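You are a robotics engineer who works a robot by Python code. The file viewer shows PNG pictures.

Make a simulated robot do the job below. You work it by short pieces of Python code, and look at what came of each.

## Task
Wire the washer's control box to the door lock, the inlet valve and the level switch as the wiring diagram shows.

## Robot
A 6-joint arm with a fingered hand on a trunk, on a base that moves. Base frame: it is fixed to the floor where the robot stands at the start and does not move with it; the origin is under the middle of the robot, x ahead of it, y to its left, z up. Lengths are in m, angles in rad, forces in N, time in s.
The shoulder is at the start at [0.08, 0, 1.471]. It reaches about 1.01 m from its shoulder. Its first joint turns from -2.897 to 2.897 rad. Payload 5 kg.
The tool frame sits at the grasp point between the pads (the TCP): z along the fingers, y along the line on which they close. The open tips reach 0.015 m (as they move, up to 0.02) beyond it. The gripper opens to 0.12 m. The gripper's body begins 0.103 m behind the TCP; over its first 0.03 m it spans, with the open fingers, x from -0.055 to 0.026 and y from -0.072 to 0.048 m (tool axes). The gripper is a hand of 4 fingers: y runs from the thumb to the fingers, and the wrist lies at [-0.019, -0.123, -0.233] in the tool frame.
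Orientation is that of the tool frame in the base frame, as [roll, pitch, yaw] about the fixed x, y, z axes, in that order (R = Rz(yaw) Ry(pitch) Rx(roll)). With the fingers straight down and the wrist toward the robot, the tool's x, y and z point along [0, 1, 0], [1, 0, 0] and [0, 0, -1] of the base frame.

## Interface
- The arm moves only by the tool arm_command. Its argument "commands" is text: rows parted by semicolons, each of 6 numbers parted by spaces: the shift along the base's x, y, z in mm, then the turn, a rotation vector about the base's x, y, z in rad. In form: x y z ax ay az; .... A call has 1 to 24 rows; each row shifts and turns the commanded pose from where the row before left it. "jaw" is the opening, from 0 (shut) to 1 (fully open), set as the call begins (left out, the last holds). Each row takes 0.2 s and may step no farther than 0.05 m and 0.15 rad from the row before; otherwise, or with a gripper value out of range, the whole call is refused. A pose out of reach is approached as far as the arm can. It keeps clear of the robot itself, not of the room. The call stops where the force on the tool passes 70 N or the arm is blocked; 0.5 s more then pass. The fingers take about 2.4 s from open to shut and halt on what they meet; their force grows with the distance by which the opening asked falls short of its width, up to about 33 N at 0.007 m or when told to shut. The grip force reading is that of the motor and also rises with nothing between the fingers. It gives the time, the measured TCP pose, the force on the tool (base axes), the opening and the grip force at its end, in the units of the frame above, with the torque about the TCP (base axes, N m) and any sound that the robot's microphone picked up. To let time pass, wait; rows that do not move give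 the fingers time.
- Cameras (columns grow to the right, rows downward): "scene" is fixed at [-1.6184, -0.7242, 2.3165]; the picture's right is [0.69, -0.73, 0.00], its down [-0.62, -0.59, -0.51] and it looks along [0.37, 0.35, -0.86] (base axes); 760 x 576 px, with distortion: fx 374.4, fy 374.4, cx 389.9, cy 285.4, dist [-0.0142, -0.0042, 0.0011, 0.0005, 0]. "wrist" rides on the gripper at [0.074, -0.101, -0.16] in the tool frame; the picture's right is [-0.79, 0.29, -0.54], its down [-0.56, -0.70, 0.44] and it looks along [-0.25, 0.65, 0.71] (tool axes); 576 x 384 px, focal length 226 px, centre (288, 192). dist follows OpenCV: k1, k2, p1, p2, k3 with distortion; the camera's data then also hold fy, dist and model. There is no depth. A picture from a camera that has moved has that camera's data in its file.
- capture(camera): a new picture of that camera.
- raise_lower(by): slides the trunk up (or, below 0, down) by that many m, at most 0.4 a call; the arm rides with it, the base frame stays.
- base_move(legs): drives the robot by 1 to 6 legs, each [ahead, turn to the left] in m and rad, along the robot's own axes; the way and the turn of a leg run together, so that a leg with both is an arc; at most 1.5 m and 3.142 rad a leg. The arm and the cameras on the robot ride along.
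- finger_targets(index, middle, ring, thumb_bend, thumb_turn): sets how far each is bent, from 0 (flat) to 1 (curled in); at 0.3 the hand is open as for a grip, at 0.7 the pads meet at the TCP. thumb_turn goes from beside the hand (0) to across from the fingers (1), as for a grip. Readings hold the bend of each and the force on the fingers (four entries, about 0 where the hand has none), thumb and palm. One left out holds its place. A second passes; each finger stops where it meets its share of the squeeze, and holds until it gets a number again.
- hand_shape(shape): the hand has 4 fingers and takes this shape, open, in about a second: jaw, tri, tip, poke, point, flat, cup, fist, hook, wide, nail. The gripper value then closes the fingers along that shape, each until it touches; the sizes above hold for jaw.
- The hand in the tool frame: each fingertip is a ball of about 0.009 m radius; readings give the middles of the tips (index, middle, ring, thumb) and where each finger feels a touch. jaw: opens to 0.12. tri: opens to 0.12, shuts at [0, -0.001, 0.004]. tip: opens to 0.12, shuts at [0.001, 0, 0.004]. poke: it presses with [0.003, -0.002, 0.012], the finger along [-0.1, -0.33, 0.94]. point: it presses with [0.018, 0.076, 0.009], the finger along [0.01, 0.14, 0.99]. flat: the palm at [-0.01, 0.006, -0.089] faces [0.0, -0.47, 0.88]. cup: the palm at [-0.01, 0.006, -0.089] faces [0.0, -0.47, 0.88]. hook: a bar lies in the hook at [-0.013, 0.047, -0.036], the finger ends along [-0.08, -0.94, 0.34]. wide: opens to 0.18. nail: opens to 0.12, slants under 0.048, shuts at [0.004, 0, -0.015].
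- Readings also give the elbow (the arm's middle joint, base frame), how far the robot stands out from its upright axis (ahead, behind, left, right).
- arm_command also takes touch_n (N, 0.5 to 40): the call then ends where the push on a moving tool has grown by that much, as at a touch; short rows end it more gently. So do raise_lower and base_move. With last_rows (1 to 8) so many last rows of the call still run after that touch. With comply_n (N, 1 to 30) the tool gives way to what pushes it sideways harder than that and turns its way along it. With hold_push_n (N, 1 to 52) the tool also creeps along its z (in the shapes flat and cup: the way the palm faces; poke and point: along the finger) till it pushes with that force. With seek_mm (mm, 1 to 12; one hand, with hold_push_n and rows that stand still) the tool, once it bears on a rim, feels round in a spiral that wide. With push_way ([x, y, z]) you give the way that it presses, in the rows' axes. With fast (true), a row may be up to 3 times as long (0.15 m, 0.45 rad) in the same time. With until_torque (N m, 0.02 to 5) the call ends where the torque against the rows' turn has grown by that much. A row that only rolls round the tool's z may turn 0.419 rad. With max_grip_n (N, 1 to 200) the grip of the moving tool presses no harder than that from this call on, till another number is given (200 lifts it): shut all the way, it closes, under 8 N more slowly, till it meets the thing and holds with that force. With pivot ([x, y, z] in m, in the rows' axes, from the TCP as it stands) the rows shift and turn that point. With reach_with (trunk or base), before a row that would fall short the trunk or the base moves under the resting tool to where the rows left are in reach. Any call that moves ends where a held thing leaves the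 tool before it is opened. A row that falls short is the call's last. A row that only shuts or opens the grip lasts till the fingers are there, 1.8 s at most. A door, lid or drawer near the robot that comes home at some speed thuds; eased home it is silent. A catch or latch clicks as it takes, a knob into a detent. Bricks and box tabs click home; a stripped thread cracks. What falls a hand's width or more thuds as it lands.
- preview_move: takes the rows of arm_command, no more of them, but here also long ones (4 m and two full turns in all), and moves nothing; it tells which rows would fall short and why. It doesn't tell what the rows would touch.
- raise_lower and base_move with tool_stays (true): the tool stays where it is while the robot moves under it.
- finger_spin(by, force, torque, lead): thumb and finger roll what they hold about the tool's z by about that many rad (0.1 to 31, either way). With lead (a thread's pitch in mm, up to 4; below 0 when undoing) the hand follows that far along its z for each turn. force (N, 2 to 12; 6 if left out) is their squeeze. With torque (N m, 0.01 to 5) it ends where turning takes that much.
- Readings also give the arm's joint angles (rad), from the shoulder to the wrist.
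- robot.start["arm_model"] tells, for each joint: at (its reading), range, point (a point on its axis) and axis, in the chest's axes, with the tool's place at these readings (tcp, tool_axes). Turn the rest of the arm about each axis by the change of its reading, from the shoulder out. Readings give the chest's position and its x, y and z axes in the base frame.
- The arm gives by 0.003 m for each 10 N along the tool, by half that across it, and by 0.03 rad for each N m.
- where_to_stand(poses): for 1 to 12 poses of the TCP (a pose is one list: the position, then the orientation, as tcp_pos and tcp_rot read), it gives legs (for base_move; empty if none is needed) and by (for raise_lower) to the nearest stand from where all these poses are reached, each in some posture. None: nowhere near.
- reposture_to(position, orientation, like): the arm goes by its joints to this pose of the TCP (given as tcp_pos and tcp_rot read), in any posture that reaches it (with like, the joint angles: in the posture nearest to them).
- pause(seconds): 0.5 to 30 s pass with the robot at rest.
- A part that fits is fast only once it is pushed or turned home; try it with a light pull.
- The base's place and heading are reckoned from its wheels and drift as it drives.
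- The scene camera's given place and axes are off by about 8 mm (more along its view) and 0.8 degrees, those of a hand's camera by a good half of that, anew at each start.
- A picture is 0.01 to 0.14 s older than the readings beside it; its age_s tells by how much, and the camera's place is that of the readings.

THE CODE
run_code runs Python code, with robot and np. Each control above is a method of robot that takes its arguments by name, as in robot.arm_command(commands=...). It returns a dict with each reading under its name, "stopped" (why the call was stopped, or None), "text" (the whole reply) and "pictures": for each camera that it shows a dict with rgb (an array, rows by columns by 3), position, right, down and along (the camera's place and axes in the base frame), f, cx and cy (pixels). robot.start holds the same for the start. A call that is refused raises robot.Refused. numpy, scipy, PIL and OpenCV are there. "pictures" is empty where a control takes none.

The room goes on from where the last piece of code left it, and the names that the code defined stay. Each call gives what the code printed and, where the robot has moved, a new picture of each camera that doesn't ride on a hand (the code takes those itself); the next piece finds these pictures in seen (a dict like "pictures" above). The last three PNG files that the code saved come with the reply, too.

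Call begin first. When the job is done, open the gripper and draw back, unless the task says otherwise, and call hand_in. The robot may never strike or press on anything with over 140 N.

Request:
begin()

```text
The code runs in /workdir/runs/start0.
time: 0.0
tcp_pos: [0.7034, 0.1267, 1.1172]
tcp_rot: [3.139, -0.001, 1.571]
force: [-0.8, -0.2, 0.5]
ft_torque: [-0.01, -0.03, 0.04]
finger_gap: 0.1196
grasp_force: 0.1
shape: jaw
bend: [0.3, 0.3, 0.3, 0.3, 0.97]
finger forces: [0.1, 0.0, 0.0, 0.0, 0.0, 0.0]
fingertips: [[0.0084, 0.068, 0.0039], [-0.0141, 0.0688, 0.0046], [-0.0364, 0.0687, -0.0004], [-0.0004, -0.0681, 0.0015]]
joint angles: [-0.211, 0.536, 0.0, 1.806, -0.127, -1.707, 0.152]
elbow: [0.3191, 0.0519, 1.1417]
trunk travel left (down, up): [-0.75, 0.09]
robot x, y, heading: [0.0013, 0.0007, 0.003]
stands out: [0.795, 0.296, 0.338, 0.338]
chest position: [-0.0003, -0.0005, 1.4705]
chest axes: [[1.0, 0.0, -0.0001], [0.0, 1.0, 0.0], [0.0001, 0.0, 1.0]]
at 0 s; pictures: scene
```

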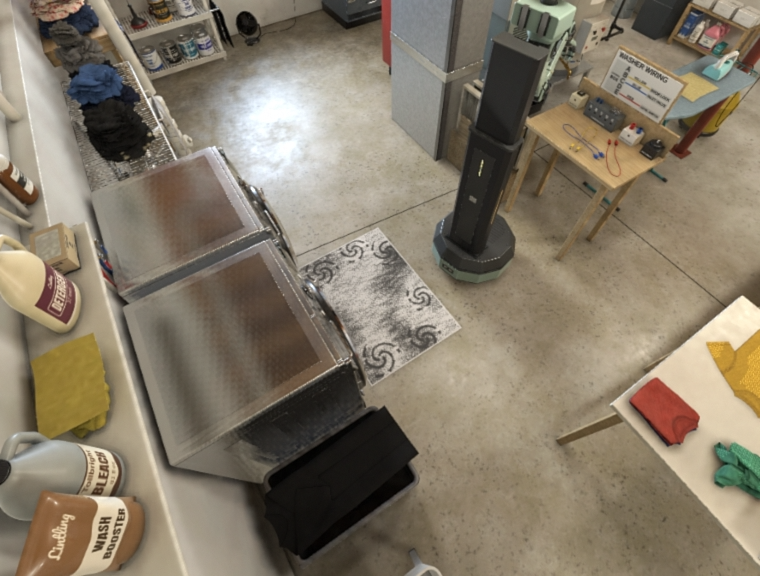

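```python
from PIL import Image
import cv2
print(robot.start.keys())
print(robot.start["arm_model"])
r=robot.capture(camera="wrist")
p=r["pictures"]["wrist"]
print({k:v for k,v in p.items() if k!='rgb'})
Image.fromarray(p['rgb']).resize((1152,768),Image.LANCZOS).save("w.png")
s=robot.start["pictures"]["scene"]
print({k:v for k,v in s.items() if k!='rgb'})
Image.fromarray(s['rgb']).crop((500,20,720,240)).resize((1100,1100),Image.LANCZOS).save("s.png")
```

```text
dict_keys(['stopped', 'text', 'time', 'tcp_pos', 'tcp_rot', 'force', 'ft_torque', 'finger_gap', 'grasp_force', 'shape', 'bend', 'finger forces', 'fingertips', 'joint angles', 'elbow', 'trunk travel left (down, up)', 'robot x, y, heading', 'stands out', 'chest position', 'chest axes', 'pictures', 'arm_model'])
{'at': [-0.21101, 0.53617, 0.0, 1.80729, -0.12741, -1.70728, 0.15202], 'range': [[-2.86234, 2.86234], [-1.15192, 2.16421], [0.0, 0.0], [0.03491, 2.56563], [-2.86234, 2.86234], [-2.00713, 2.00713], [-3.00197, 3.00197]], 'point': [[0.0798, -0.0001, 0.1051], [0.0799, -0.0001, 0.0001], [0.1409, 0.013, -0.1049], [0.3158, 0.0505, -0.3301], [0.4183, 0.0724, -0.2819], [0.5802, 0.1071, -0.1206], [0.6223, 0.1071, -0.1765]], 'axis': [[0.0001, 0.0, -1.0], [0.2094, -0.9778, 0.0], [0.0, 0.0, 0.0], [0.2094, -0.9778, 0.0], [0.7001, 0.1499, 0.6981], [0.121, -0.9885, 0.091], [0.6019, 0.0001, -0.7985]], 'slides': [False, False, False, False, False, False, False], 'tcp': [0.7031, 0.1266, -0.3535], 'tool_axes': [[-0.0001, 1.0, 0.0001], [1.0, 0.0001, 0.0001], [0.0001, 0.0001, -1.0]]}
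{'position': array([0.6005, 0.2024, 1.2765]), 'right': array([ 0.2883, -0.7899,  0.5412]), 'down': array([-0.701 , -0.5591, -0.4427]), 'along': array([ 0.6522, -0.2517, -0.715 ]), 'f': 226.4, 'cx': 288.0, 'cy': 192.0, 'age_s': 0.04}
{'position': array([-1.6184, -0.7242,  2.3165]), 'right': array([ 0.6881, -0.7256,  0.    ]), 'down': array([-0.6228, -0.5906, -0.5132]), 'along': array([ 0.3723,  0.3531, -0.8583]), 'f': 374.4, 'cx': 389.9, 'cy': 285.4, 'fy': 374.4, 'dist': array([-0.0142, -0.0042,  0.0011,  0.0005,  0.    ]), 'model': 'radial', 'age_s': 0.051}
at 0 s; pictures: w.png, s.png
```

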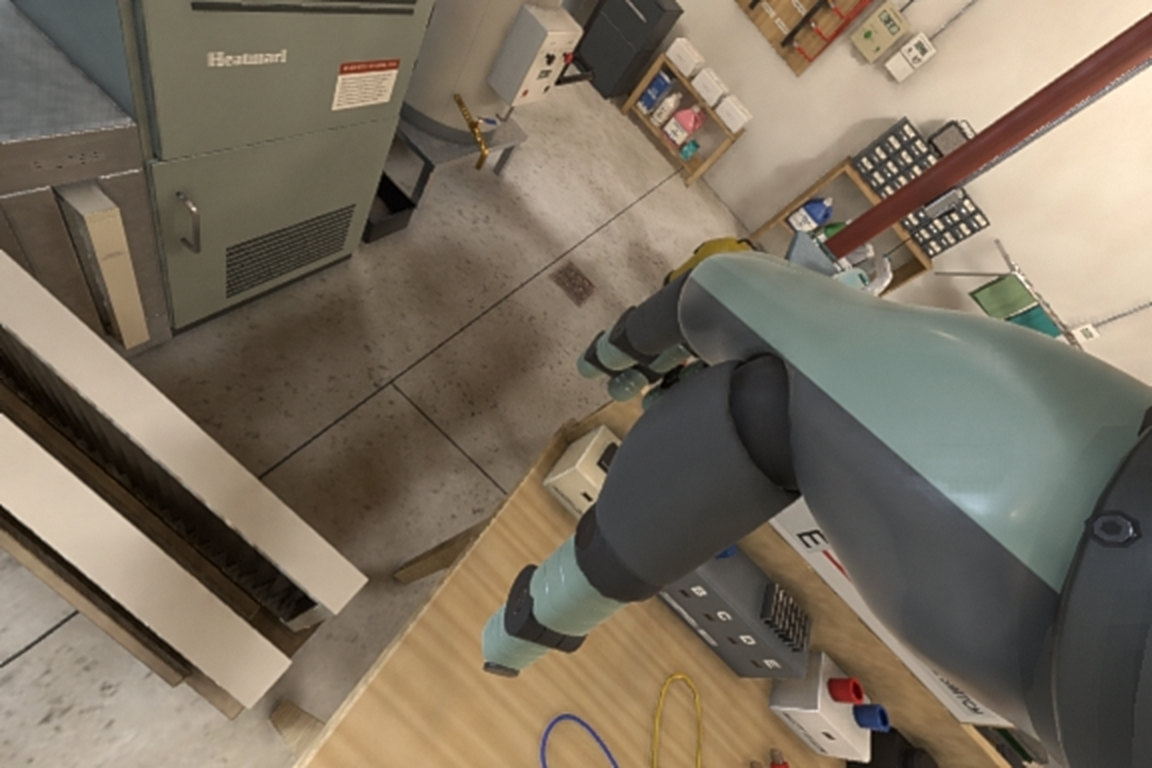

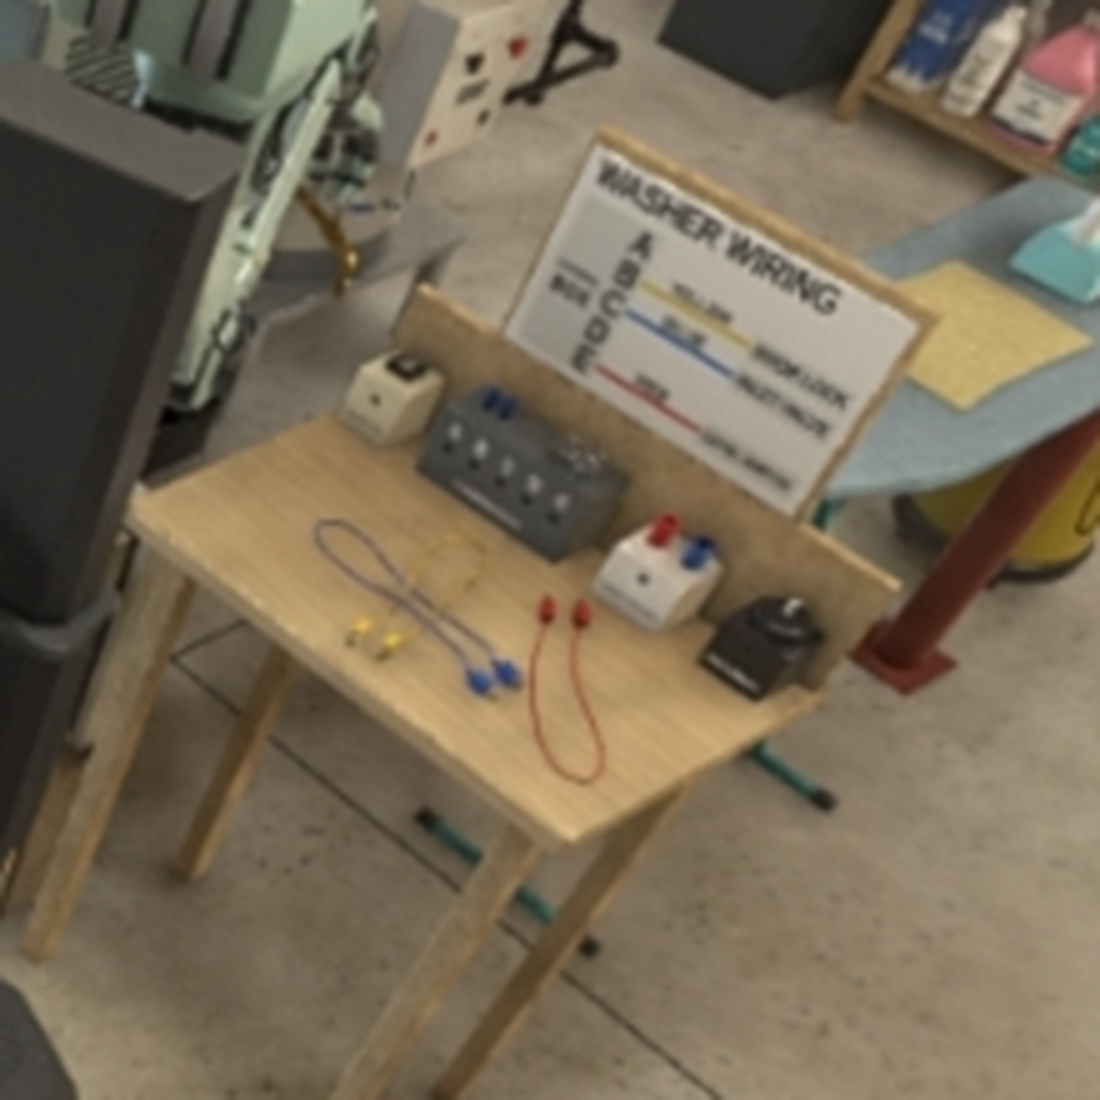

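```python
from scipy.spatial.transform import Rotation as Rot
np.set_printoptions(precision=4,suppress=True,linewidth=150)
def ray(p,u,v):
    x=(u-p['cx'])/p['f']; y=(v-p['cy'])/p.get('fy',p['f'])
    if 'dist' in p:
        K=np.array([[p['f'],0,p['cx']],[0,p['fy'],p['cy']],[0,0,1.]])
        x,y=cv2.undistortPoints(np.array([[[u,v]]],float),K,np.array(p['dist'],float))[0,0]
    d=x*np.array(p['right'])+y*np.array(p['down'])+np.array(p['along'])
    return np.array(p['position']),d/np.linalg.norm(d)
def proj(p,X):
    d=np.array(X)-p['position']
    z=d@p['along']
    return np.array([p['cx']+p['f']*(d@p['right'])/z,p['cy']+p['f']*(d@p['down'])/z])
def tri(obs):
    A=np.zeros((3,3));b=np.zeros(3);rs=[ray(*o) for o in obs]
    for o,d in rs:
        M=np.eye(3)-np.outer(d,d);A+=M;b+=M@o
    X=np.linalg.solve(A,b)
    return X,np.array([np.linalg.norm(np.cross(X-o,d)) for o,d in rs])
def onz(p,u,v,z):
    o,d=ray(p,u,v);return o+d*(z-o[2])/d[2]
S0=s;W0=p
sc=lambda x,y:(S0,500+x/5,20+y/5)
print(tri([sc(665,522),(W0,848/2,690/2)]))
print(tri([sc(700,548),(W0,875/2,717/2)]))
print(tri([sc(555,560),(W0,738/2,677/2)]))
print(tri([sc(375,400),(W0,585/2,497/2)]))
for z in (0.7,0.75,0.8):
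  print(z,[onz(*sc(*q),z) for q in [(135,495),(570,838),(825,695),(345,410)]])
```

```text
(array([ 0.8043, -0.4224,  0.8986]), array([0.012, 0.012]))
(array([ 0.7918, -0.4742,  0.897 ]), array([0.0109, 0.0109]))
(array([ 0.7861, -0.334 ,  0.8088]), array([0.014, 0.014]))
(array([ 0.8641, -0.0216,  0.8505]), array([0.0125, 0.0125]))
0.7 [array([0.7068, 0.1763, 0.7   ]), array([ 0.5077, -0.5642,  0.7   ]), array([ 0.9784, -0.6859,  0.7   ]), array([1.0878, 0.0654, 0.7   ])]
0.75 [array([0.6349, 0.1484, 0.75  ]), array([ 0.4419, -0.5692,  0.75  ]), array([ 0.8981, -0.6871,  0.75  ]), array([1.0041, 0.041 , 0.75  ])]
0.8 [array([0.563 , 0.1206, 0.8   ]), array([ 0.3761, -0.5741,  0.8   ]), array([ 0.8177, -0.6883,  0.8   ]), array([0.9204, 0.0166, 0.8   ])]
at 0 s; pictures: none, as the robot has not moved
```

```python
import time
last={'r':robot.start}
def RR(r): return Rot.from_euler('xyz',r['tcp_rot']).as_matrix()
def st():
    r=robot.pause(seconds=0.5); last['r']=r; return r
def cur(): r=last['r']; return np.array(r['tcp_pos']),RR(r)
def brief(r):
    print('t',r['time'],'pos',np.array(r['tcp_pos']),'rot',np.array(r['tcp_rot']),'F',r['force'],'gap',r['finger_gap'],'g',r['grasp_force'],'stop',r['stopped'])
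def rows_to(dp,rv,step=0.04,astep=0.12,nmin=1):
    n=int(max(nmin,np.ceil(np.linalg.norm(dp)/step),np.ceil(np.linalg.norm(rv)/astep)))
    row=' '.join('%.3f'%x for x in dp*1000/n)+' '+' '.join('%.5f'%x for x in rv/n)
    return [row]*n
def cmd(rows,**kw):
    r=None
    for i in range(0,len(rows),24):
        r=robot.arm_command(commands='; '.join(rows[i:i+24]),**kw); last['r']=r
        if r['stopped']: print('STOPPED',r['stopped']); break
    return r
def goto(P=None,R=None,step=0.04,astep=0.12,quiet=False,**kw):
    p0,R0=cur()
    dp=np.zeros(3) if P is None else np.array(P,float)-p0
    rv=np.zeros(3) if R is None else Rot.from_matrix(R@R0.T).as_rotvec()
    r=cmd(rows_to(dp,rv,step,astep),**kw)
    if not quiet: brief(r)
    return r
def prev(P,R):
    p0,R0=cur()
    dp=np.array(P,float)-p0; rv=Rot.from_matrix(R@R0.T).as_rotvec()
    n=6
    r=robot.preview_move(commands='; '.join(rows_to(dp,rv,10,10,n)))
    return r['text']
RD=np.array([[0,1,0],[1,0,0],[0,0,-1.]])
def Rz(a): return Rot.from_euler('z',a,degrees=True).as_matrix()
def Ry(a): return Rot.from_euler('y',a,degrees=True).as_matrix()
def Rx(a): return Rot.from_euler('x',a,degrees=True).as_matrix()
PICS={}
def snap(name,scale=2,save=True):
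    r=robot.capture(camera='wrist'); p=r['pictures']['wrist']; 
    p['tcp'],p['R']=cur()
    PICS[name]=p
    if save: Image.fromarray(p['rgb']).resize((576*scale,384*scale),Image.LANCZOS).save(name+'.png')
    return p
def crop(p,box,scale,fn,grid=True):
    from PIL import ImageDraw
    if isinstance(p,str): p=PICS[p]
    im=Image.fromarray(p['rgb']).crop(box).resize(((box[2]-box[0])*scale,(box[3]-box[1])*scale),Image.BICUBIC)
    if grid:
        d=ImageDraw.Draw(im)
        for x in range((box[0]//10+1)*10,box[2],10):
            X=(x-box[0]+.5)*scale; d.line([X,0,X,8],fill=(255,0,255)); d.text((X-8,9),str(x),fill=(255,0,255))
        for y in range((box[1]//10+1)*10,box[3],10):
            Y=(y-box[1]+.5)*scale; d.line([0,Y,8,Y],fill=(255,0,255)); d.text((10,Y-5),str(y),fill=(255,0,255))
    im.save(fn); return im
R1=Rz(-15)@Ry(20)@RD
print(prev([0.5,-0.3,1.08],R1))
r=goto([0.5,-0.3,1.08],R1)
print(r['text'])
snap('a1')
```

```text
would fall short: row 4, 5, 6 (row 4: joint 5 at its end (1 is at the shoulder); short by 0.01 m and 0.017 rad; the last pose is in reach with the trunk moved by 0.05 m; with reach_with the robot looks for a place from which the rows are in reach)
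fingertips at the last pose, as now bent (base frame): [[0.562, -0.308, 1.053], [0.557, -0.33, 1.052], [0.553, -0.352, 1.056], [0.437, -0.283, 1.102]]
t 2.1 pos [ 0.5731 -0.1497  1.0917] rot [-2.922 -0.008  1.401] F [-0.2, 1.0, 0.5] gap 0.1195 g 0.0 stop None
time: 2.1
tcp_pos: [0.5731, -0.1497, 1.0917]
tcp_rot: [-2.922, -0.008, 1.401]
force: [-0.2, 1.0, 0.5]
ft_torque: [0.01, 0.0, 0.01]
finger_gap: 0.1195
grasp_force: 0.0
shape: jaw
bend: [0.3, 0.3, 0.3, 0.3, 0.97]
finger forces: [0.0, 0.0, 0.0, 0.0, 0.0, 0.0]
fingertips: [[0.0084, 0.068, 0.0039], [-0.0141, 0.0688, 0.0046], [-0.0364, 0.0687, -0.0004], [-0.0004, -0.0681, 0.0015]]
joint angles: [0.363, 0.414, 0.0, 2.014, 0.096, -2.009, -0.133]
elbow: [0.2644, -0.0723, 1.1129]
out of reach, approached as far as the arm can: row 8 (row 8: joint 5 at its end (1 is at the shoulder); short by 0.01 m and 0.017 rad)
joints allow a turn about the tool's z of: [0.175, -0.175]
trunk travel left (down, up): [-0.75, 0.09]
robot x, y, heading: [0.0013, 0.0007, 0.003]
stands out: [0.671, 0.296, 0.338, 0.338]
chest position: [-0.0003, -0.0007, 1.4705]
chest axes: [[1.0, 0.0, 0.0], [0.0, 1.0, 0.0001], [0.0, -0.0001, 1.0]]
at 2 s; pictures: scene, a1.png
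```

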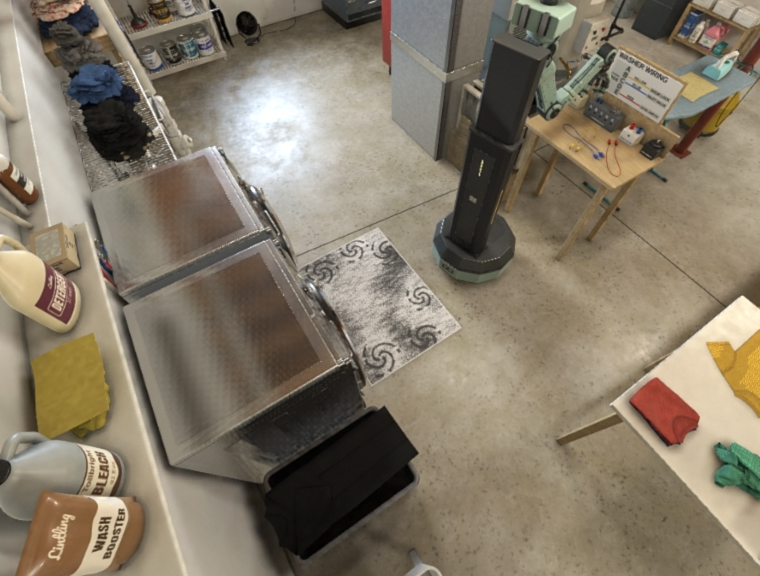

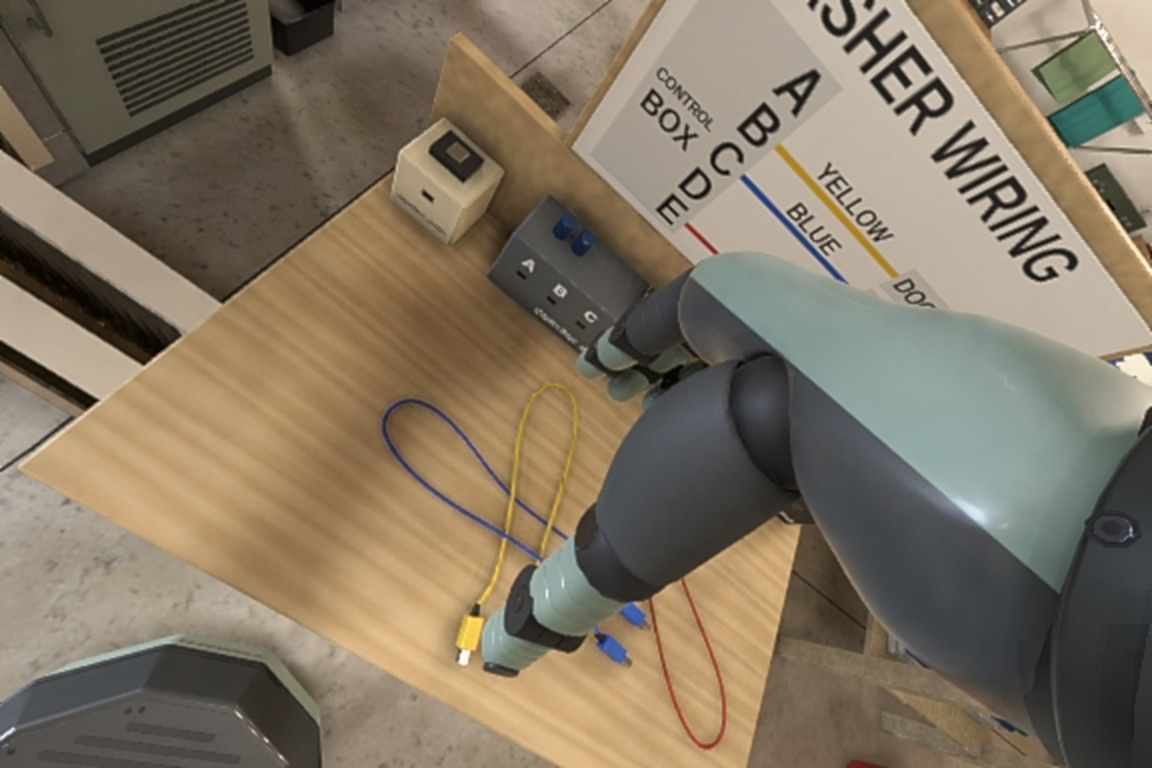

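```python
r=robot.raise_lower(by=0.07); last['r']=r; brief(r)
R1=Rz(-15)@Ry(10)@RD
print(prev([0.52,-0.40,1.05],R1))
r=goto([0.52,-0.40,1.05],R1)
print(r['joint angles'],r['trunk travel left (down, up)'])
snap('a2')
R1=Rz(-25)@Ry(0)@RD
print(prev([0.52,-0.60,1.05],R1))
r=goto([0.52,-0.60,1.05],R1)
print(r['joint angles'],r['trunk travel left (down, up)'])
snap('a3')
```

```text
t 3.5 pos [ 0.574  -0.1505  1.1612] rot [-2.924 -0.006  1.4  ] F [-0.3, 0.1, -0.6] gap 0.1195 g 0.1 stop None
every row is in reach
fingertips at the last pose, as now bent (base frame): [[0.586, -0.409, 1.035], [0.581, -0.431, 1.034], [0.576, -0.452, 1.039], [0.454, -0.382, 1.061]]
t 5.5 pos [ 0.5196 -0.4003  1.0502] rot [-2.963 -0.003  1.307] F [-0.3, 0.5, 0.3] gap 0.1195 g 0.0 stop None
[0.84, 0.45, 0.0, 1.56, 0.251, -1.611, -0.515] [-0.82, 0.02]
every row is in reach
fingertips at the last pose, as now bent (base frame): [[0.585, -0.621, 1.047], [0.577, -0.641, 1.046], [0.568, -0.661, 1.051], [0.458, -0.57, 1.049]]
t 7.0 pos [ 0.5213 -0.5987  1.0509] rot [3.139 0.    1.135] F [0.0, -1.0, 0.8] gap 0.1196 g 0.0 stop None
[1.054, 0.756, 0.0, 0.963, 0.386, -1.194, -0.665] [-0.82, 0.02]
at 7 s; pictures: scene, a2.png, a3.png
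```

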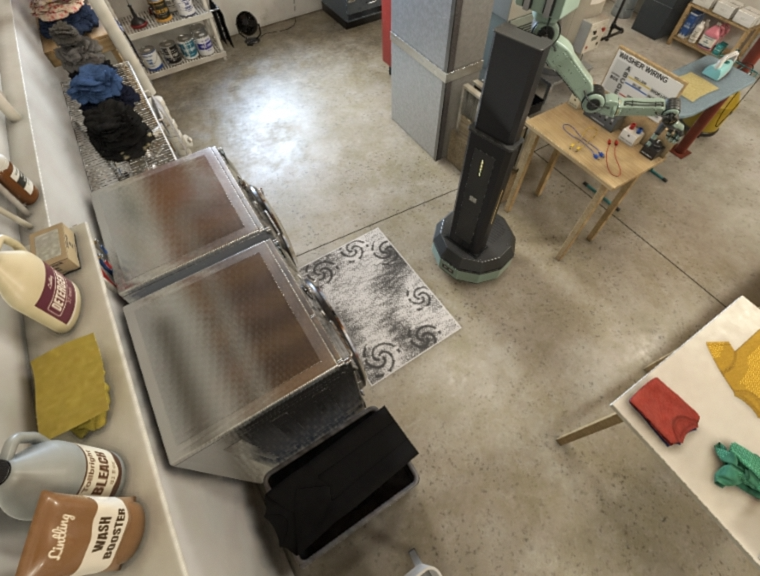

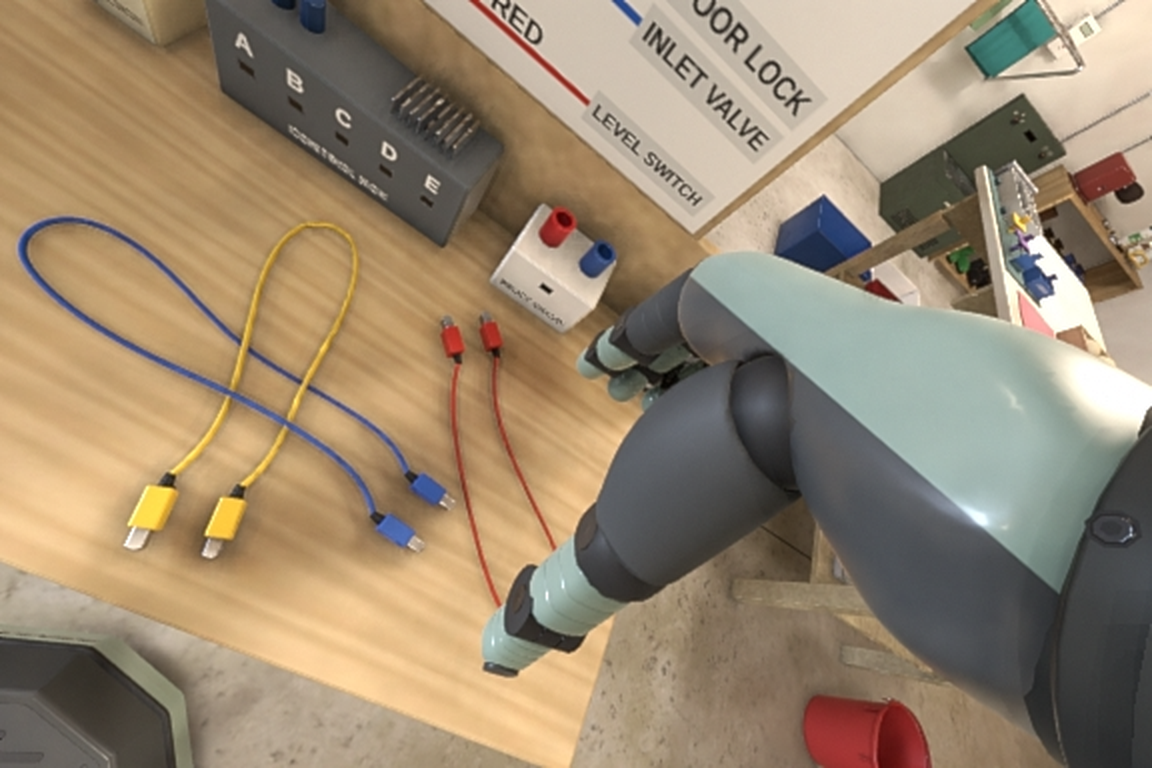

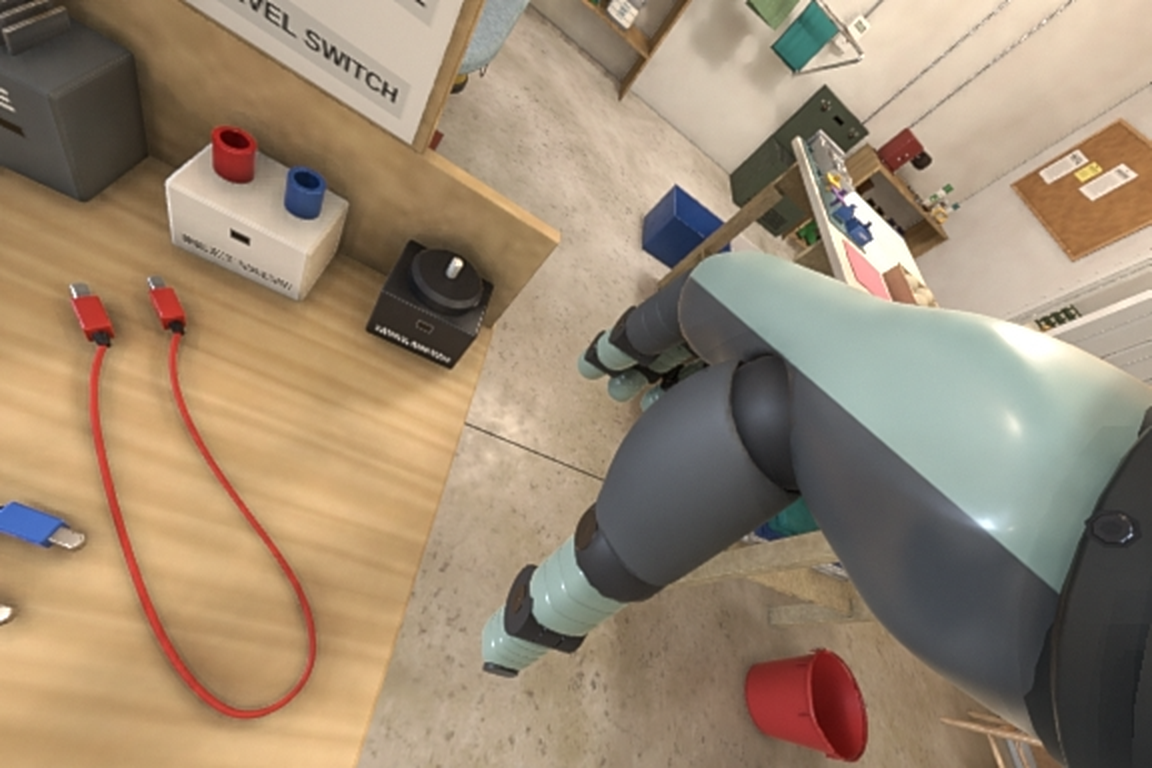

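```python
def T(*a):
    obs=[(PICS[a[i]],a[i+1][0]/2-.25,a[i+1][1]/2-.25) for i in range(0,len(a),2)]
    return tri(obs)
print('A',T('a1',(521,275),'a2',(246,68)))
print('B',T('a1',(552,300),'a2',(295,105)))
print('C',T('a1',(581,325),'a2',(342,139)))
print('E',T('a3',(5,126),'a2',(427,202)))
print('valve',T('a3',(240,237),'a2',(545,288)))
print('valve corner',T('a3',(299,298),'a2',(563,332)))
print('box corner',T('a3',(83,200),'a2',(444,246)))
print('red1',T('a3',(92,315),'a2',(452,341)))
print('red2',T('a3',(166,305),'a2',(490,335)))
print('blue',T('a3',(28,524),'a2',(429,490),'a1',(633,614)))
print('blue2',T('a2',(395,531),'a1',(613,648)))
print('yel',T('a2',(152,508),'a1',(469,632)))
crop('a2',(40,200,250,300),6,'c1.png')
crop('a3',(0,120,140,290),6,'c2.png')
crop('a2',(90,0,320,180),5,'c3.png')
```

```text
A (array([ 0.8213, -0.1255,  0.8665]), array([0.0019, 0.0019]))
B (array([ 0.8118, -0.1669,  0.8657]), array([0.0011, 0.0011]))
C (array([ 0.8023, -0.2084,  0.8646]), array([0.0015, 0.0015]))
E (array([ 0.7727, -0.2924,  0.8772]), array([0.0005, 0.0005]))
valve (array([ 0.7499, -0.4227,  0.8674]), array([0.0009, 0.0009]))
valve corner (array([ 0.7397, -0.4689,  0.8231]), array([0.0012, 0.0012]))
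box corner (array([ 0.7731, -0.3203,  0.8281]), array([0.0003, 0.0003]))
red1 (array([ 0.6751, -0.357 ,  0.83  ]), array([0.0013, 0.0013]))
red2 (array([ 0.6968, -0.3901,  0.8299]), array([0.0011, 0.0011]))
blue (array([ 0.5366, -0.3759,  0.8253]), array([0.0015, 0.0018, 0.0014]))
blue2 (array([ 0.4997, -0.3623,  0.8193]), array([0.0003, 0.0003]))
yel (array([ 0.4817, -0.2095,  0.8216]), array([0.0002, 0.0002]))
at 7 s; pictures: c1.png, c2.png, c3.png
```

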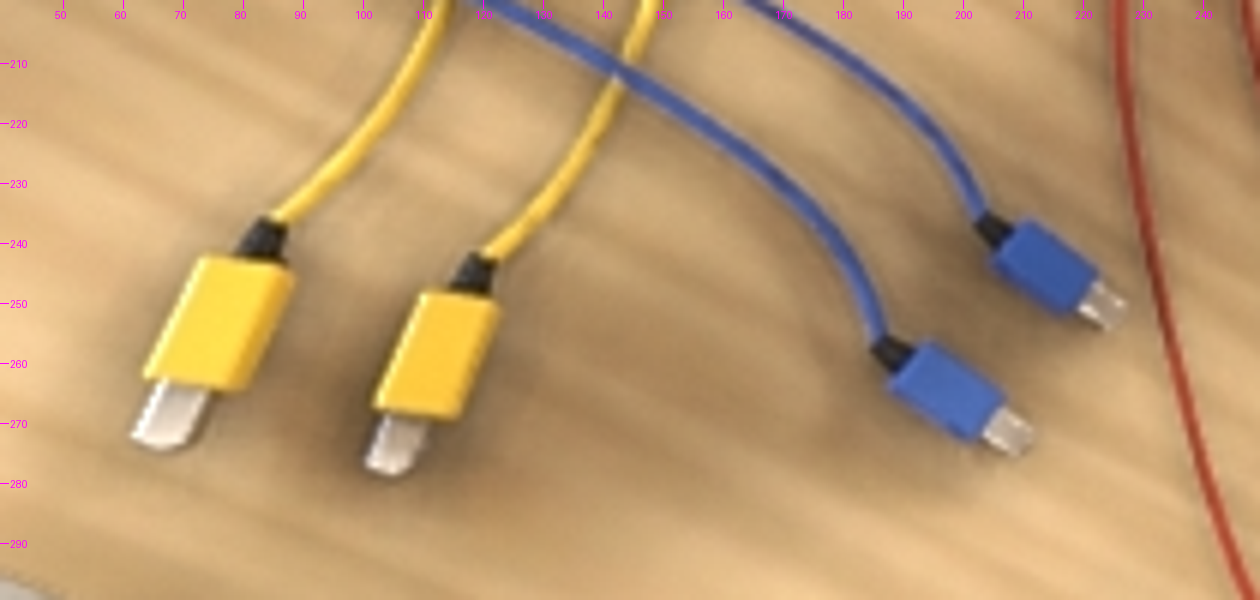

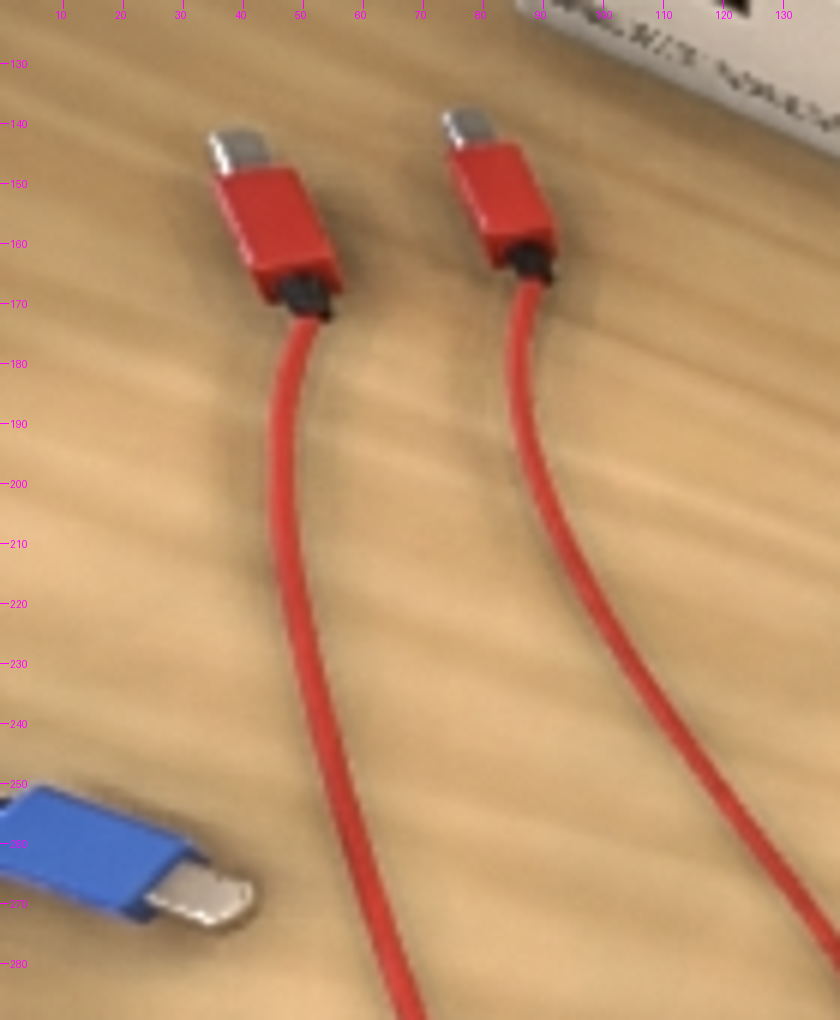

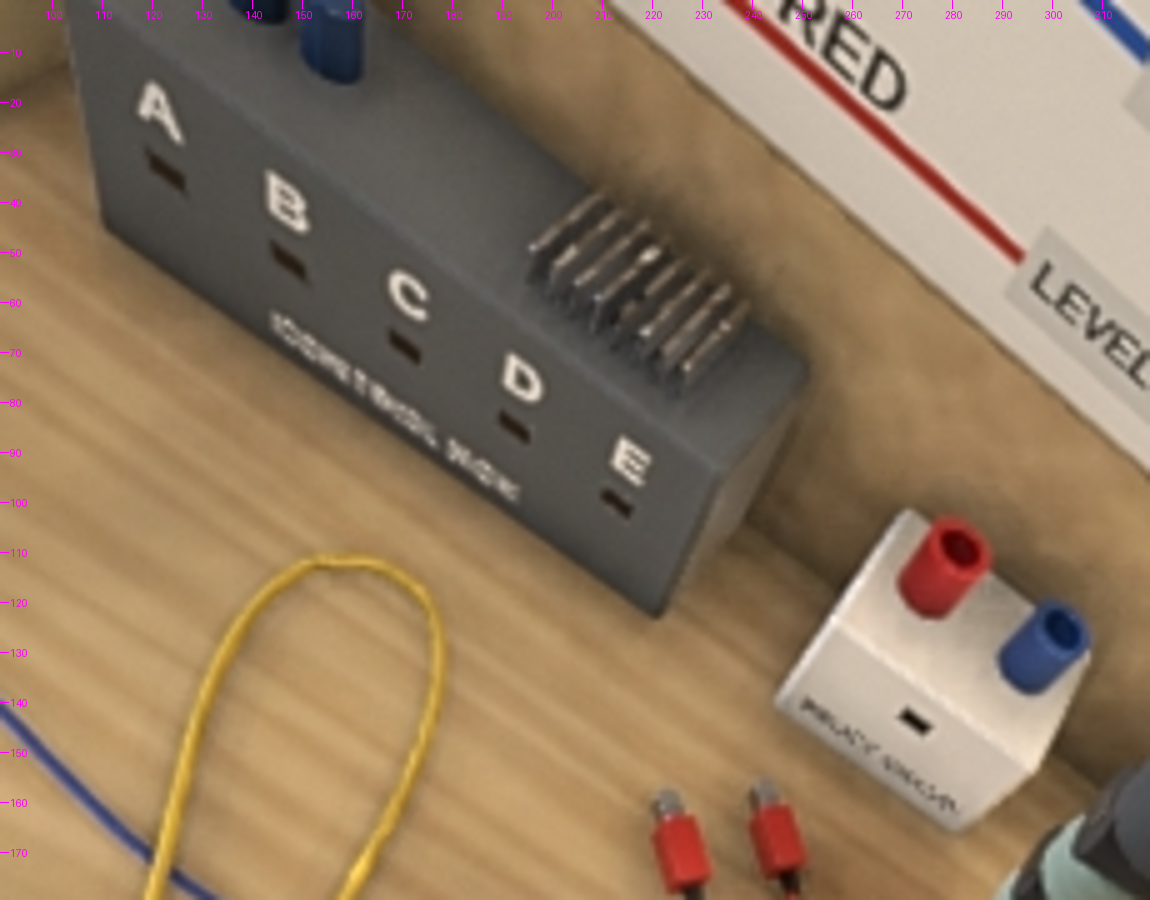

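```python
AM=robot.start['arm_model']
from scipy.optimize import least_squares
JI=[0,1,3,4,5,6]
def fk(q,chest=(0,0,1.4705),all=False):
    Rm=np.eye(3);t=np.zeros(3);pts=[]
    for j in range(7):
        a=np.array(AM['axis'][j]);pt=np.array(AM['point'][j])
        pts.append(Rm@pt+t+chest)
        if np.linalg.norm(a)<.5: continue
        Rj=Rot.from_rotvec(a/np.linalg.norm(a)*(q[j]-AM['at'][j])).as_matrix()
        t=t+Rm@(pt-Rj@pt);Rm=Rm@Rj
    P=Rm@np.array(AM['tcp'])+t+chest; R=Rm@np.array(AM['tool_axes']).T
    return (P,R,np.array(pts)) if all else (P,R)
rng_=np.array(AM['range'])[JI]
def ik(P,R,q0,chest):
    def full(x):
        q=np.zeros(7);q[JI]=x;return q
    def f(x):
        p,r=fk(full(x),np.array(chest));return np.r_[p-P,0.3*Rot.from_matrix(r@R.T).as_rotvec()]
    x0=np.clip(np.array(q0)[JI],rng_[:,0]+1e-3,rng_[:,1]-1e-3)
    s=least_squares(f,x0,bounds=(rng_[:,0],rng_[:,1]))
    return full(s.x),np.linalg.norm(s.fun)
r=last['r'];print(fk(r['joint angles'],np.array(r['chest position']))[0],r['tcp_pos'])
for sh in ['tip','nail','tri']:
    r=robot.hand_shape(shape=sh);last['r']=r
    print(sh,r['finger_gap'],r['fingertips'],r['bend'])
    for j in (0.3,0.15):
        r=robot.arm_command(commands='0 0 0 0 0 0',jaw=j);last['r']=r
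        print(j,r['finger_gap'],r['fingertips'],r['bend'])
    snap('sh_'+sh)
```

```text
[ 0.5213 -0.5978  1.0499] [0.5213, -0.5987, 1.0509]
tip 0.1132 [[0.0001, 0.0683, 0.0027], [-0.0112, -0.0047, -0.0544], [-0.033, -0.009, -0.0606], [-0.0003, -0.0703, 0.0021]] [0.31, 0.92, 0.93, 0.3, 0.97]
0.3 0.0369 [[0.0009, 0.0252, 0.0046], [-0.011, -0.0047, -0.0544], [-0.0325, -0.0088, -0.0669], [0.0004, -0.0263, 0.0025]] [0.59, 0.93, 0.95, 0.57, 1.0]
0.15 0.0183 [[0.0031, 0.0101, 0.0027], [-0.0108, -0.0041, -0.0562], [-0.0331, -0.0084, -0.0664], [0.0009, -0.0123, 0.0025]] [0.7, 0.94, 0.96, 0.65, 1.0]
nail 0.1143 [[-0.0002, 0.0681, 0.0027], [-0.0108, -0.0048, -0.0562], [-0.0327, -0.0074, -0.0653], [0.0005, -0.0688, 0.0032]] [0.3, 0.93, 0.95, 0.34, 0.98]
0.3 0.0367 [[0.0034, 0.0273, -0.014], [-0.0117, -0.0043, -0.0566], [-0.0328, -0.0095, -0.0654], [0.0029, -0.0282, -0.0175]] [0.7, 0.93, 0.95, 0.48, 1.0]
0.15 0.019 [[0.0048, 0.0158, -0.0165], [-0.0117, -0.0043, -0.0566], [-0.0328, -0.0095, -0.0654], [0.0025, -0.0185, -0.0164]] [0.73, 0.93, 0.95, 0.48, 1.0]
tri 0.1105 [[0.0093, 0.0684, 0.0046], [-0.0105, 0.0644, 0.005], [-0.0328, -0.0084, -0.065], [0.0018, -0.0681, 0.0028]] [0.31, 0.33, 0.95, 0.35, 0.98]
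0.3 0.0346 [[0.011, 0.0266, 0.0057], [-0.0122, 0.0267, 0.0048], [-0.0328, -0.0084, -0.065], [-0.0002, -0.0285, 0.004]] [0.58, 0.58, 0.95, 0.59, 1.0]
0.15 0.0187 [[0.0092, 0.0132, 0.0025], [-0.0115, 0.0123, 0.0021], [-0.0328, -0.009, -0.0681], [0.0012, -0.0065, 0.0002]] [0.7, 0.7, 0.96, 0.65, 1.0]
at 21 s; pictures: scene, sh_tip.png, sh_nail.png, sh_tri.png
```

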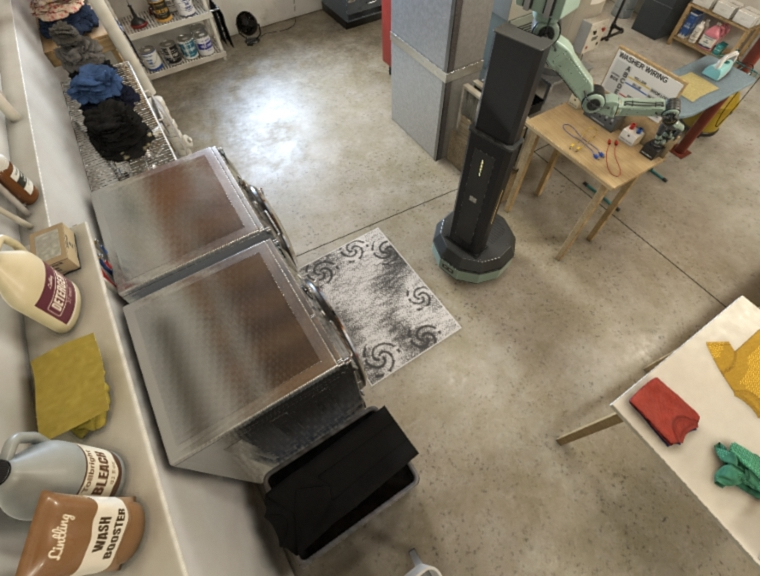

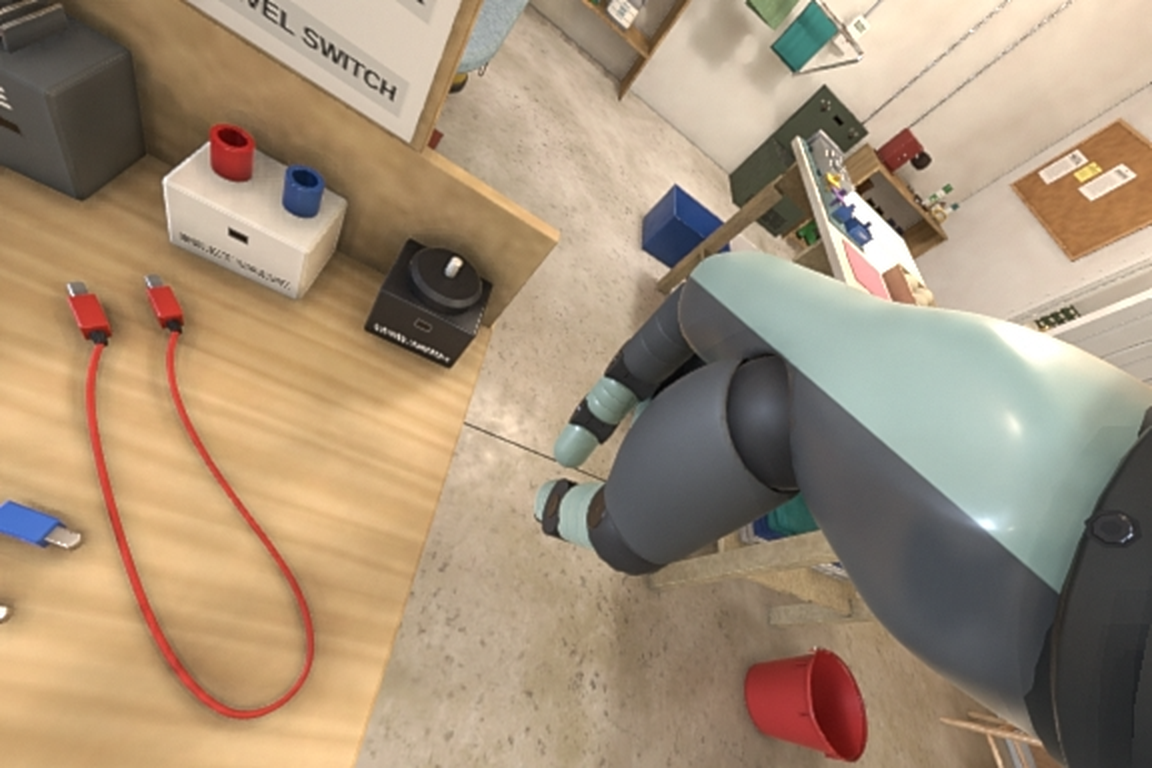

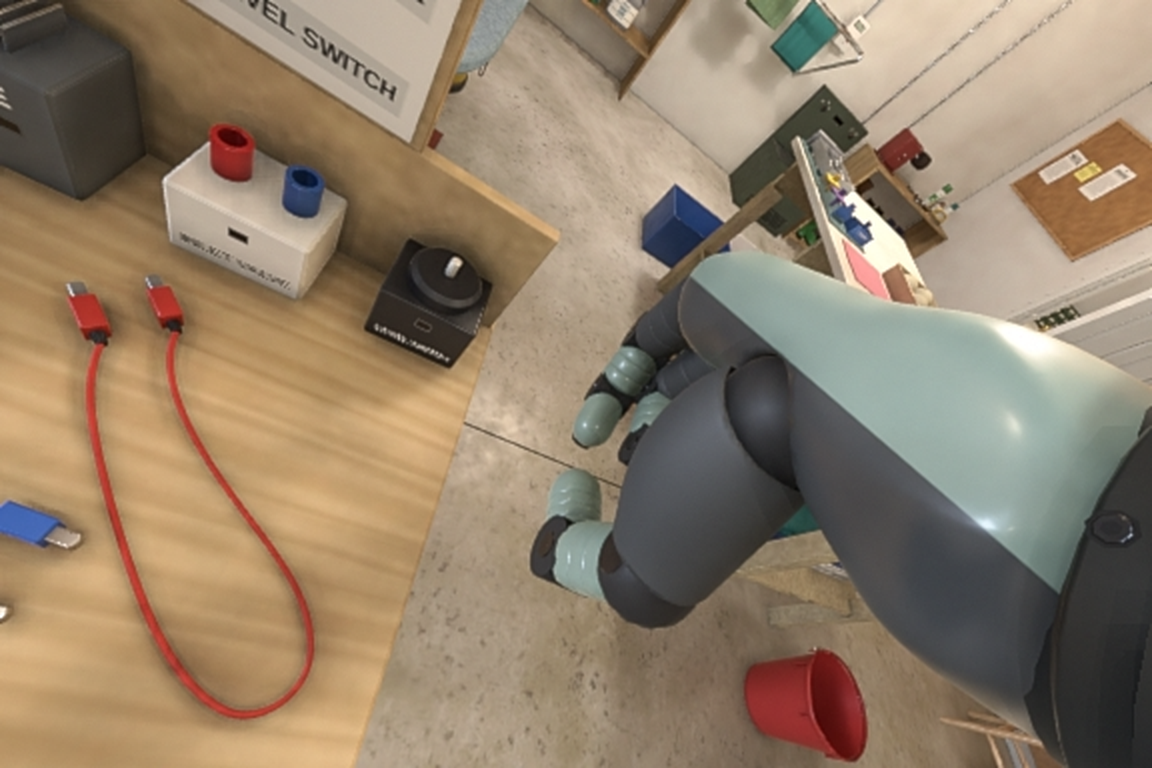

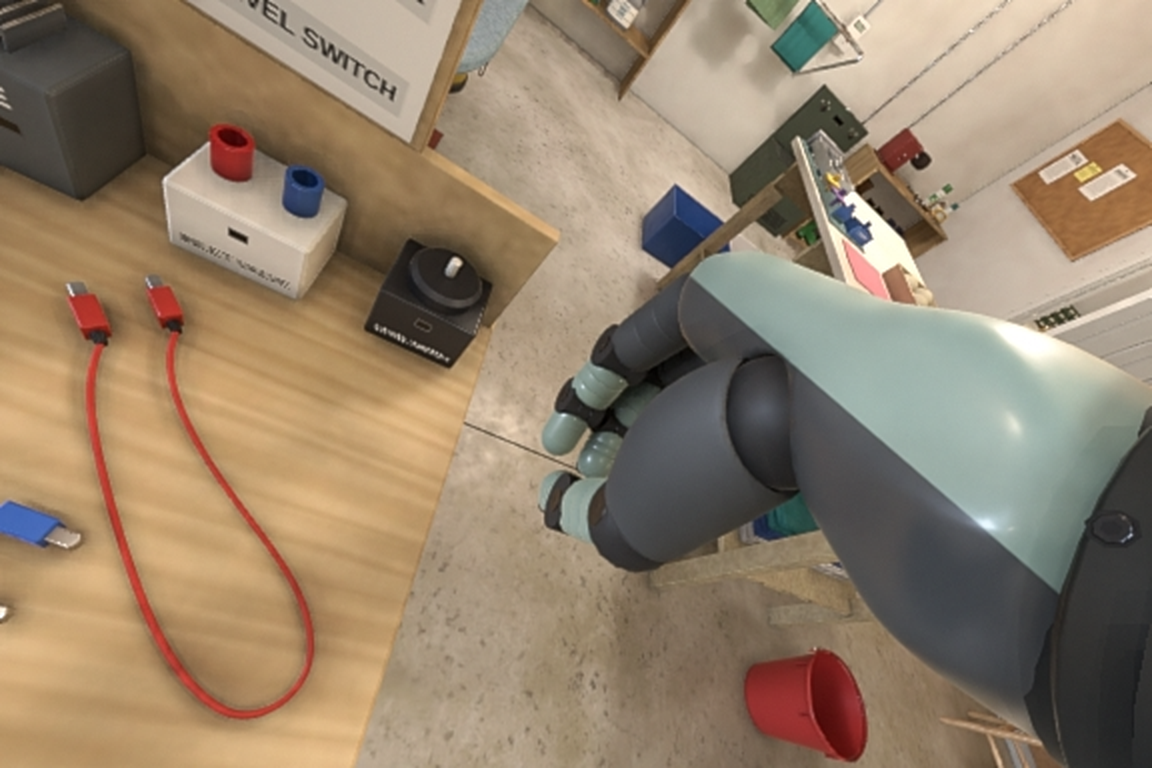

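```python
RW0=np.array([[1,0,0],[0,-1,0],[0,0,-1.]])
def RW(yaw,tilt,roll=0): return Rz(yaw)@Rx(roll)@Ry(-tilt)@RW0
def ikall(P,R,chest,n=12,seed=0):
    rs=np.random.RandomState(seed);out=[]
    for i in range(n):
        q0=np.zeros(7);q0[JI]=rs.uniform(rng_[:,0],rng_[:,1])*0.8
        q0[0]=-np.arctan2(P[1]-chest[1],P[0]-chest[0]);q0[1]=.5;q0[3]=1.4
        q,e=ik(np.array(P),R,q0,chest)
        if e<1e-3 and not any(np.abs(q-o).max()<.05 for o in out): out.append(q)
    return out
poses={'lock':([0.84,0.0,0.88],RW(-15,25)),'B':([0.795,-0.163,0.88],RW(-15,25)),'E':([0.76,-0.29,0.88],RW(-15,25)),'valve':([0.735,-0.42,0.88],RW(-15,25)),'level':([0.69,-0.58,0.88],RW(-15,25)),
'red':([0.675,-0.357,0.82],RW(10,25)),'blue':([0.5,-0.36,0.82],RW(-110,25)),'yel':([0.48,-0.21,0.82],RW(165,25))}
for h in (1.54,1.40,1.3):
  print('chest',h)
  for k,(P,R) in poses.items():
    print(' ',k,[np.round(q[JI],2).tolist() for q in ikall(P,R,(0,0,h),n=8)])
```

```text
chest 1.54
  lock []
  B []
  E []
  valve []
  level []
  red [[0.51, 0.53, 0.59, -0.61, -0.46, 1.49], [0.51, 0.53, 0.59, 2.53, 0.46, -1.65]]
  blue []
  yel []
chest 1.4
  lock []
  B [[0.02, 0.71, 0.88, -0.74, -1.4, 2.02], [0.02, 0.71, 0.88, 2.4, 1.4, -1.12]]
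  E [[0.23, 0.64, 1.0, -0.69, -1.3, 1.82], [0.23, 0.64, 1.0, 2.45, 1.3, -1.32]]
  valve [[0.44, 0.71, 0.87, -0.63, -1.13, 1.68], [0.44, 0.71, 0.87, 2.51, 1.13, -1.46]]
  level []
  red [[0.51, 0.37, 1.28, -0.32, -0.95, 1.13], [0.51, 0.37, 1.28, 2.82, 0.95, -2.01]]
  blue [[0.47, 0.86, 0.4, 2.7, 1.88, 0.03]]
  yel []
chest 1.3
  lock [[-0.22, 0.95, 0.7, -0.76, -1.6, 2.15], [-0.22, 0.95, 0.69, 2.38, 1.6, -0.99]]
  B [[0.02, 0.72, 1.14, -0.73, -1.61, 1.83], [0.02, 0.72, 1.14, 2.41, 1.6, -1.31]]
  E [[0.23, 0.67, 1.24, -0.66, -1.51, 1.65], [0.23, 0.67, 1.24, 2.48, 1.51, -1.49]]
  valve [[0.44, 0.73, 1.14, -0.58, -1.36, 1.51], [0.44, 0.73, 1.14, 2.57, 1.36, -1.63]]
  level [[0.68, 0.89, 0.82, -0.48, -1.1, 1.38], [0.68, 0.89, 0.82, 2.66, 1.1, -1.76]]
  red [[0.51, 0.4, 1.53, -0.27, -1.22, 1.04], [0.51, 0.4, 1.53, 2.86, 1.22, -2.1]]
  blue []
  yel []
at 21 s; pictures: none, as the robot has not moved
```

```python
for P in ([0.5,-0.36,0.83],[0.48,-0.21,0.83]):
 for h in (1.5,1.4,1.3):
  for tilt in (0,22):
    ok=[]
    for yaw in range(-180,180,20):
        s=ikall(P,RW(yaw,tilt),(0,0,h),n=3)
        if s: ok.append(yaw)
    print(P,h,tilt,ok)
```

```text
[0.5, -0.36, 0.83] 1.5 0 [-60, -40, -20, 0, 20, 40, 60, 80, 100, 120, 140]
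[0.5, -0.36, 0.83] 1.5 22 [-80, -60, -40, -20, 0, 20, 40, 60, 80, 100]
[0.5, -0.36, 0.83] 1.4 0 [-180, -160, -60, -40, -20, 0, 20, 40, 60, 80, 100, 120, 140, 160]
[0.5, -0.36, 0.83] 1.4 22 [-100, -80, -60, -40, -20, 0, 20, 40, 60, 80, 100, 120]
[0.5, -0.36, 0.83] 1.3 0 [-20, 0, 20, 40, 60, 80, 100, 120, 140]
[0.5, -0.36, 0.83] 1.3 22 [-60, -40, -20, 0, 20, 40, 60, 80, 100, 120]
[0.48, -0.21, 0.83] 1.5 0 [-180, -160, -140, -100, -80, -60, -40, -20, 0, 20, 40, 60, 80, 100, 120, 140, 160]
[0.48, -0.21, 0.83] 1.5 22 [-100, -80, -60, -40, -20, 0, 20, 40, 60, 80, 100, 120, 140, 160]
[0.48, -0.21, 0.83] 1.4 0 [-20, 0, 20, 40, 60, 80, 100, 120, 140, 160]
[0.48, -0.21, 0.83] 1.4 22 [-40, -20, 0, 20, 40, 60, 80, 100, 120, 140]
[0.48, -0.21, 0.83] 1.3 0 [0, 20, 40, 60, 80, 100, 120]
[0.48, -0.21, 0.83] 1.3 22 [-20, 0, 20, 40, 60, 80, 100]
at 21 s; pictures: none, as the robot has not moved
```

```python
r=robot.hand_shape(shape='nail');last['r']=r
r=robot.arm_command(commands='0 0 0 0 0 0',jaw=0.27);last['r']=r
def trunk_to(h,stay=True):
    d=h-last['r']['chest position'][2]
    if abs(d)<0.005: return
    r=robot.raise_lower(by=float(d),tool_stays=stay);last['r']=r;brief(r);print('chest',r['chest position'])
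def view(name,P,R,save=False,**kw):
    t=prev(P,R)
    if not t.startswith('every'): print(name,t.split('\n')[0]); return None
    goto(P,R,quiet=True,**kw); r=st(); print(name,np.array(r['tcp_pos']),np.round(r['joint angles'],2),r['chest position'][2]); return snap(name,save=save)
trunk_to(1.45)
view('b1',[0.55,-0.58,1.0],RW(40,10))
view('b2',[0.58,-0.58,0.98],RW(0,25),True)
view('b3',[0.60,-0.45,0.98],RW(-15,30),True)
view('b4',[0.64,-0.32,0.98],RW(-15,30))
view('b5',[0.67,-0.2,0.98],RW(-15,30))
view('b6',[0.70,-0.05,0.98],RW(-15,30),True)
```

```text
t 26.4 pos [ 0.5216 -0.6012  1.051 ] rot [3.139 0.002 1.135] F [0.1, 0.0, 0.5] gap 0.0323 g 0.1 stop None
chest [0.0006, -0.0005, 1.4515]
b1 [ 0.5495 -0.5788  0.998 ] [ 0.99  0.7   0.    1.17  0.22 -1.24 -0.07] 1.4515
b2 [ 0.5795 -0.58    0.9804] [ 0.87  0.59  0.    1.24 -0.14 -1.08  0.86] 1.4515
b3 [ 0.5998 -0.4505  0.9804] [ 0.61  0.38  0.    1.56 -0.46 -1.27  1.38] 1.4513
b4 [ 0.641  -0.3202  0.9778] [ 0.34  0.32  0.    1.64 -0.61 -1.43  1.59] 1.451
b5 [ 0.6693 -0.2     0.9829] [ 0.09  0.32  0.    1.65 -0.72 -1.57  1.76] 1.451
b6 [ 0.7012 -0.0497  0.9796] [-0.2   0.42  0.    1.49 -0.81 -1.72  2.  ] 1.451
at 38 s; pictures: scene, b2.png, b3.png, b6.png
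```

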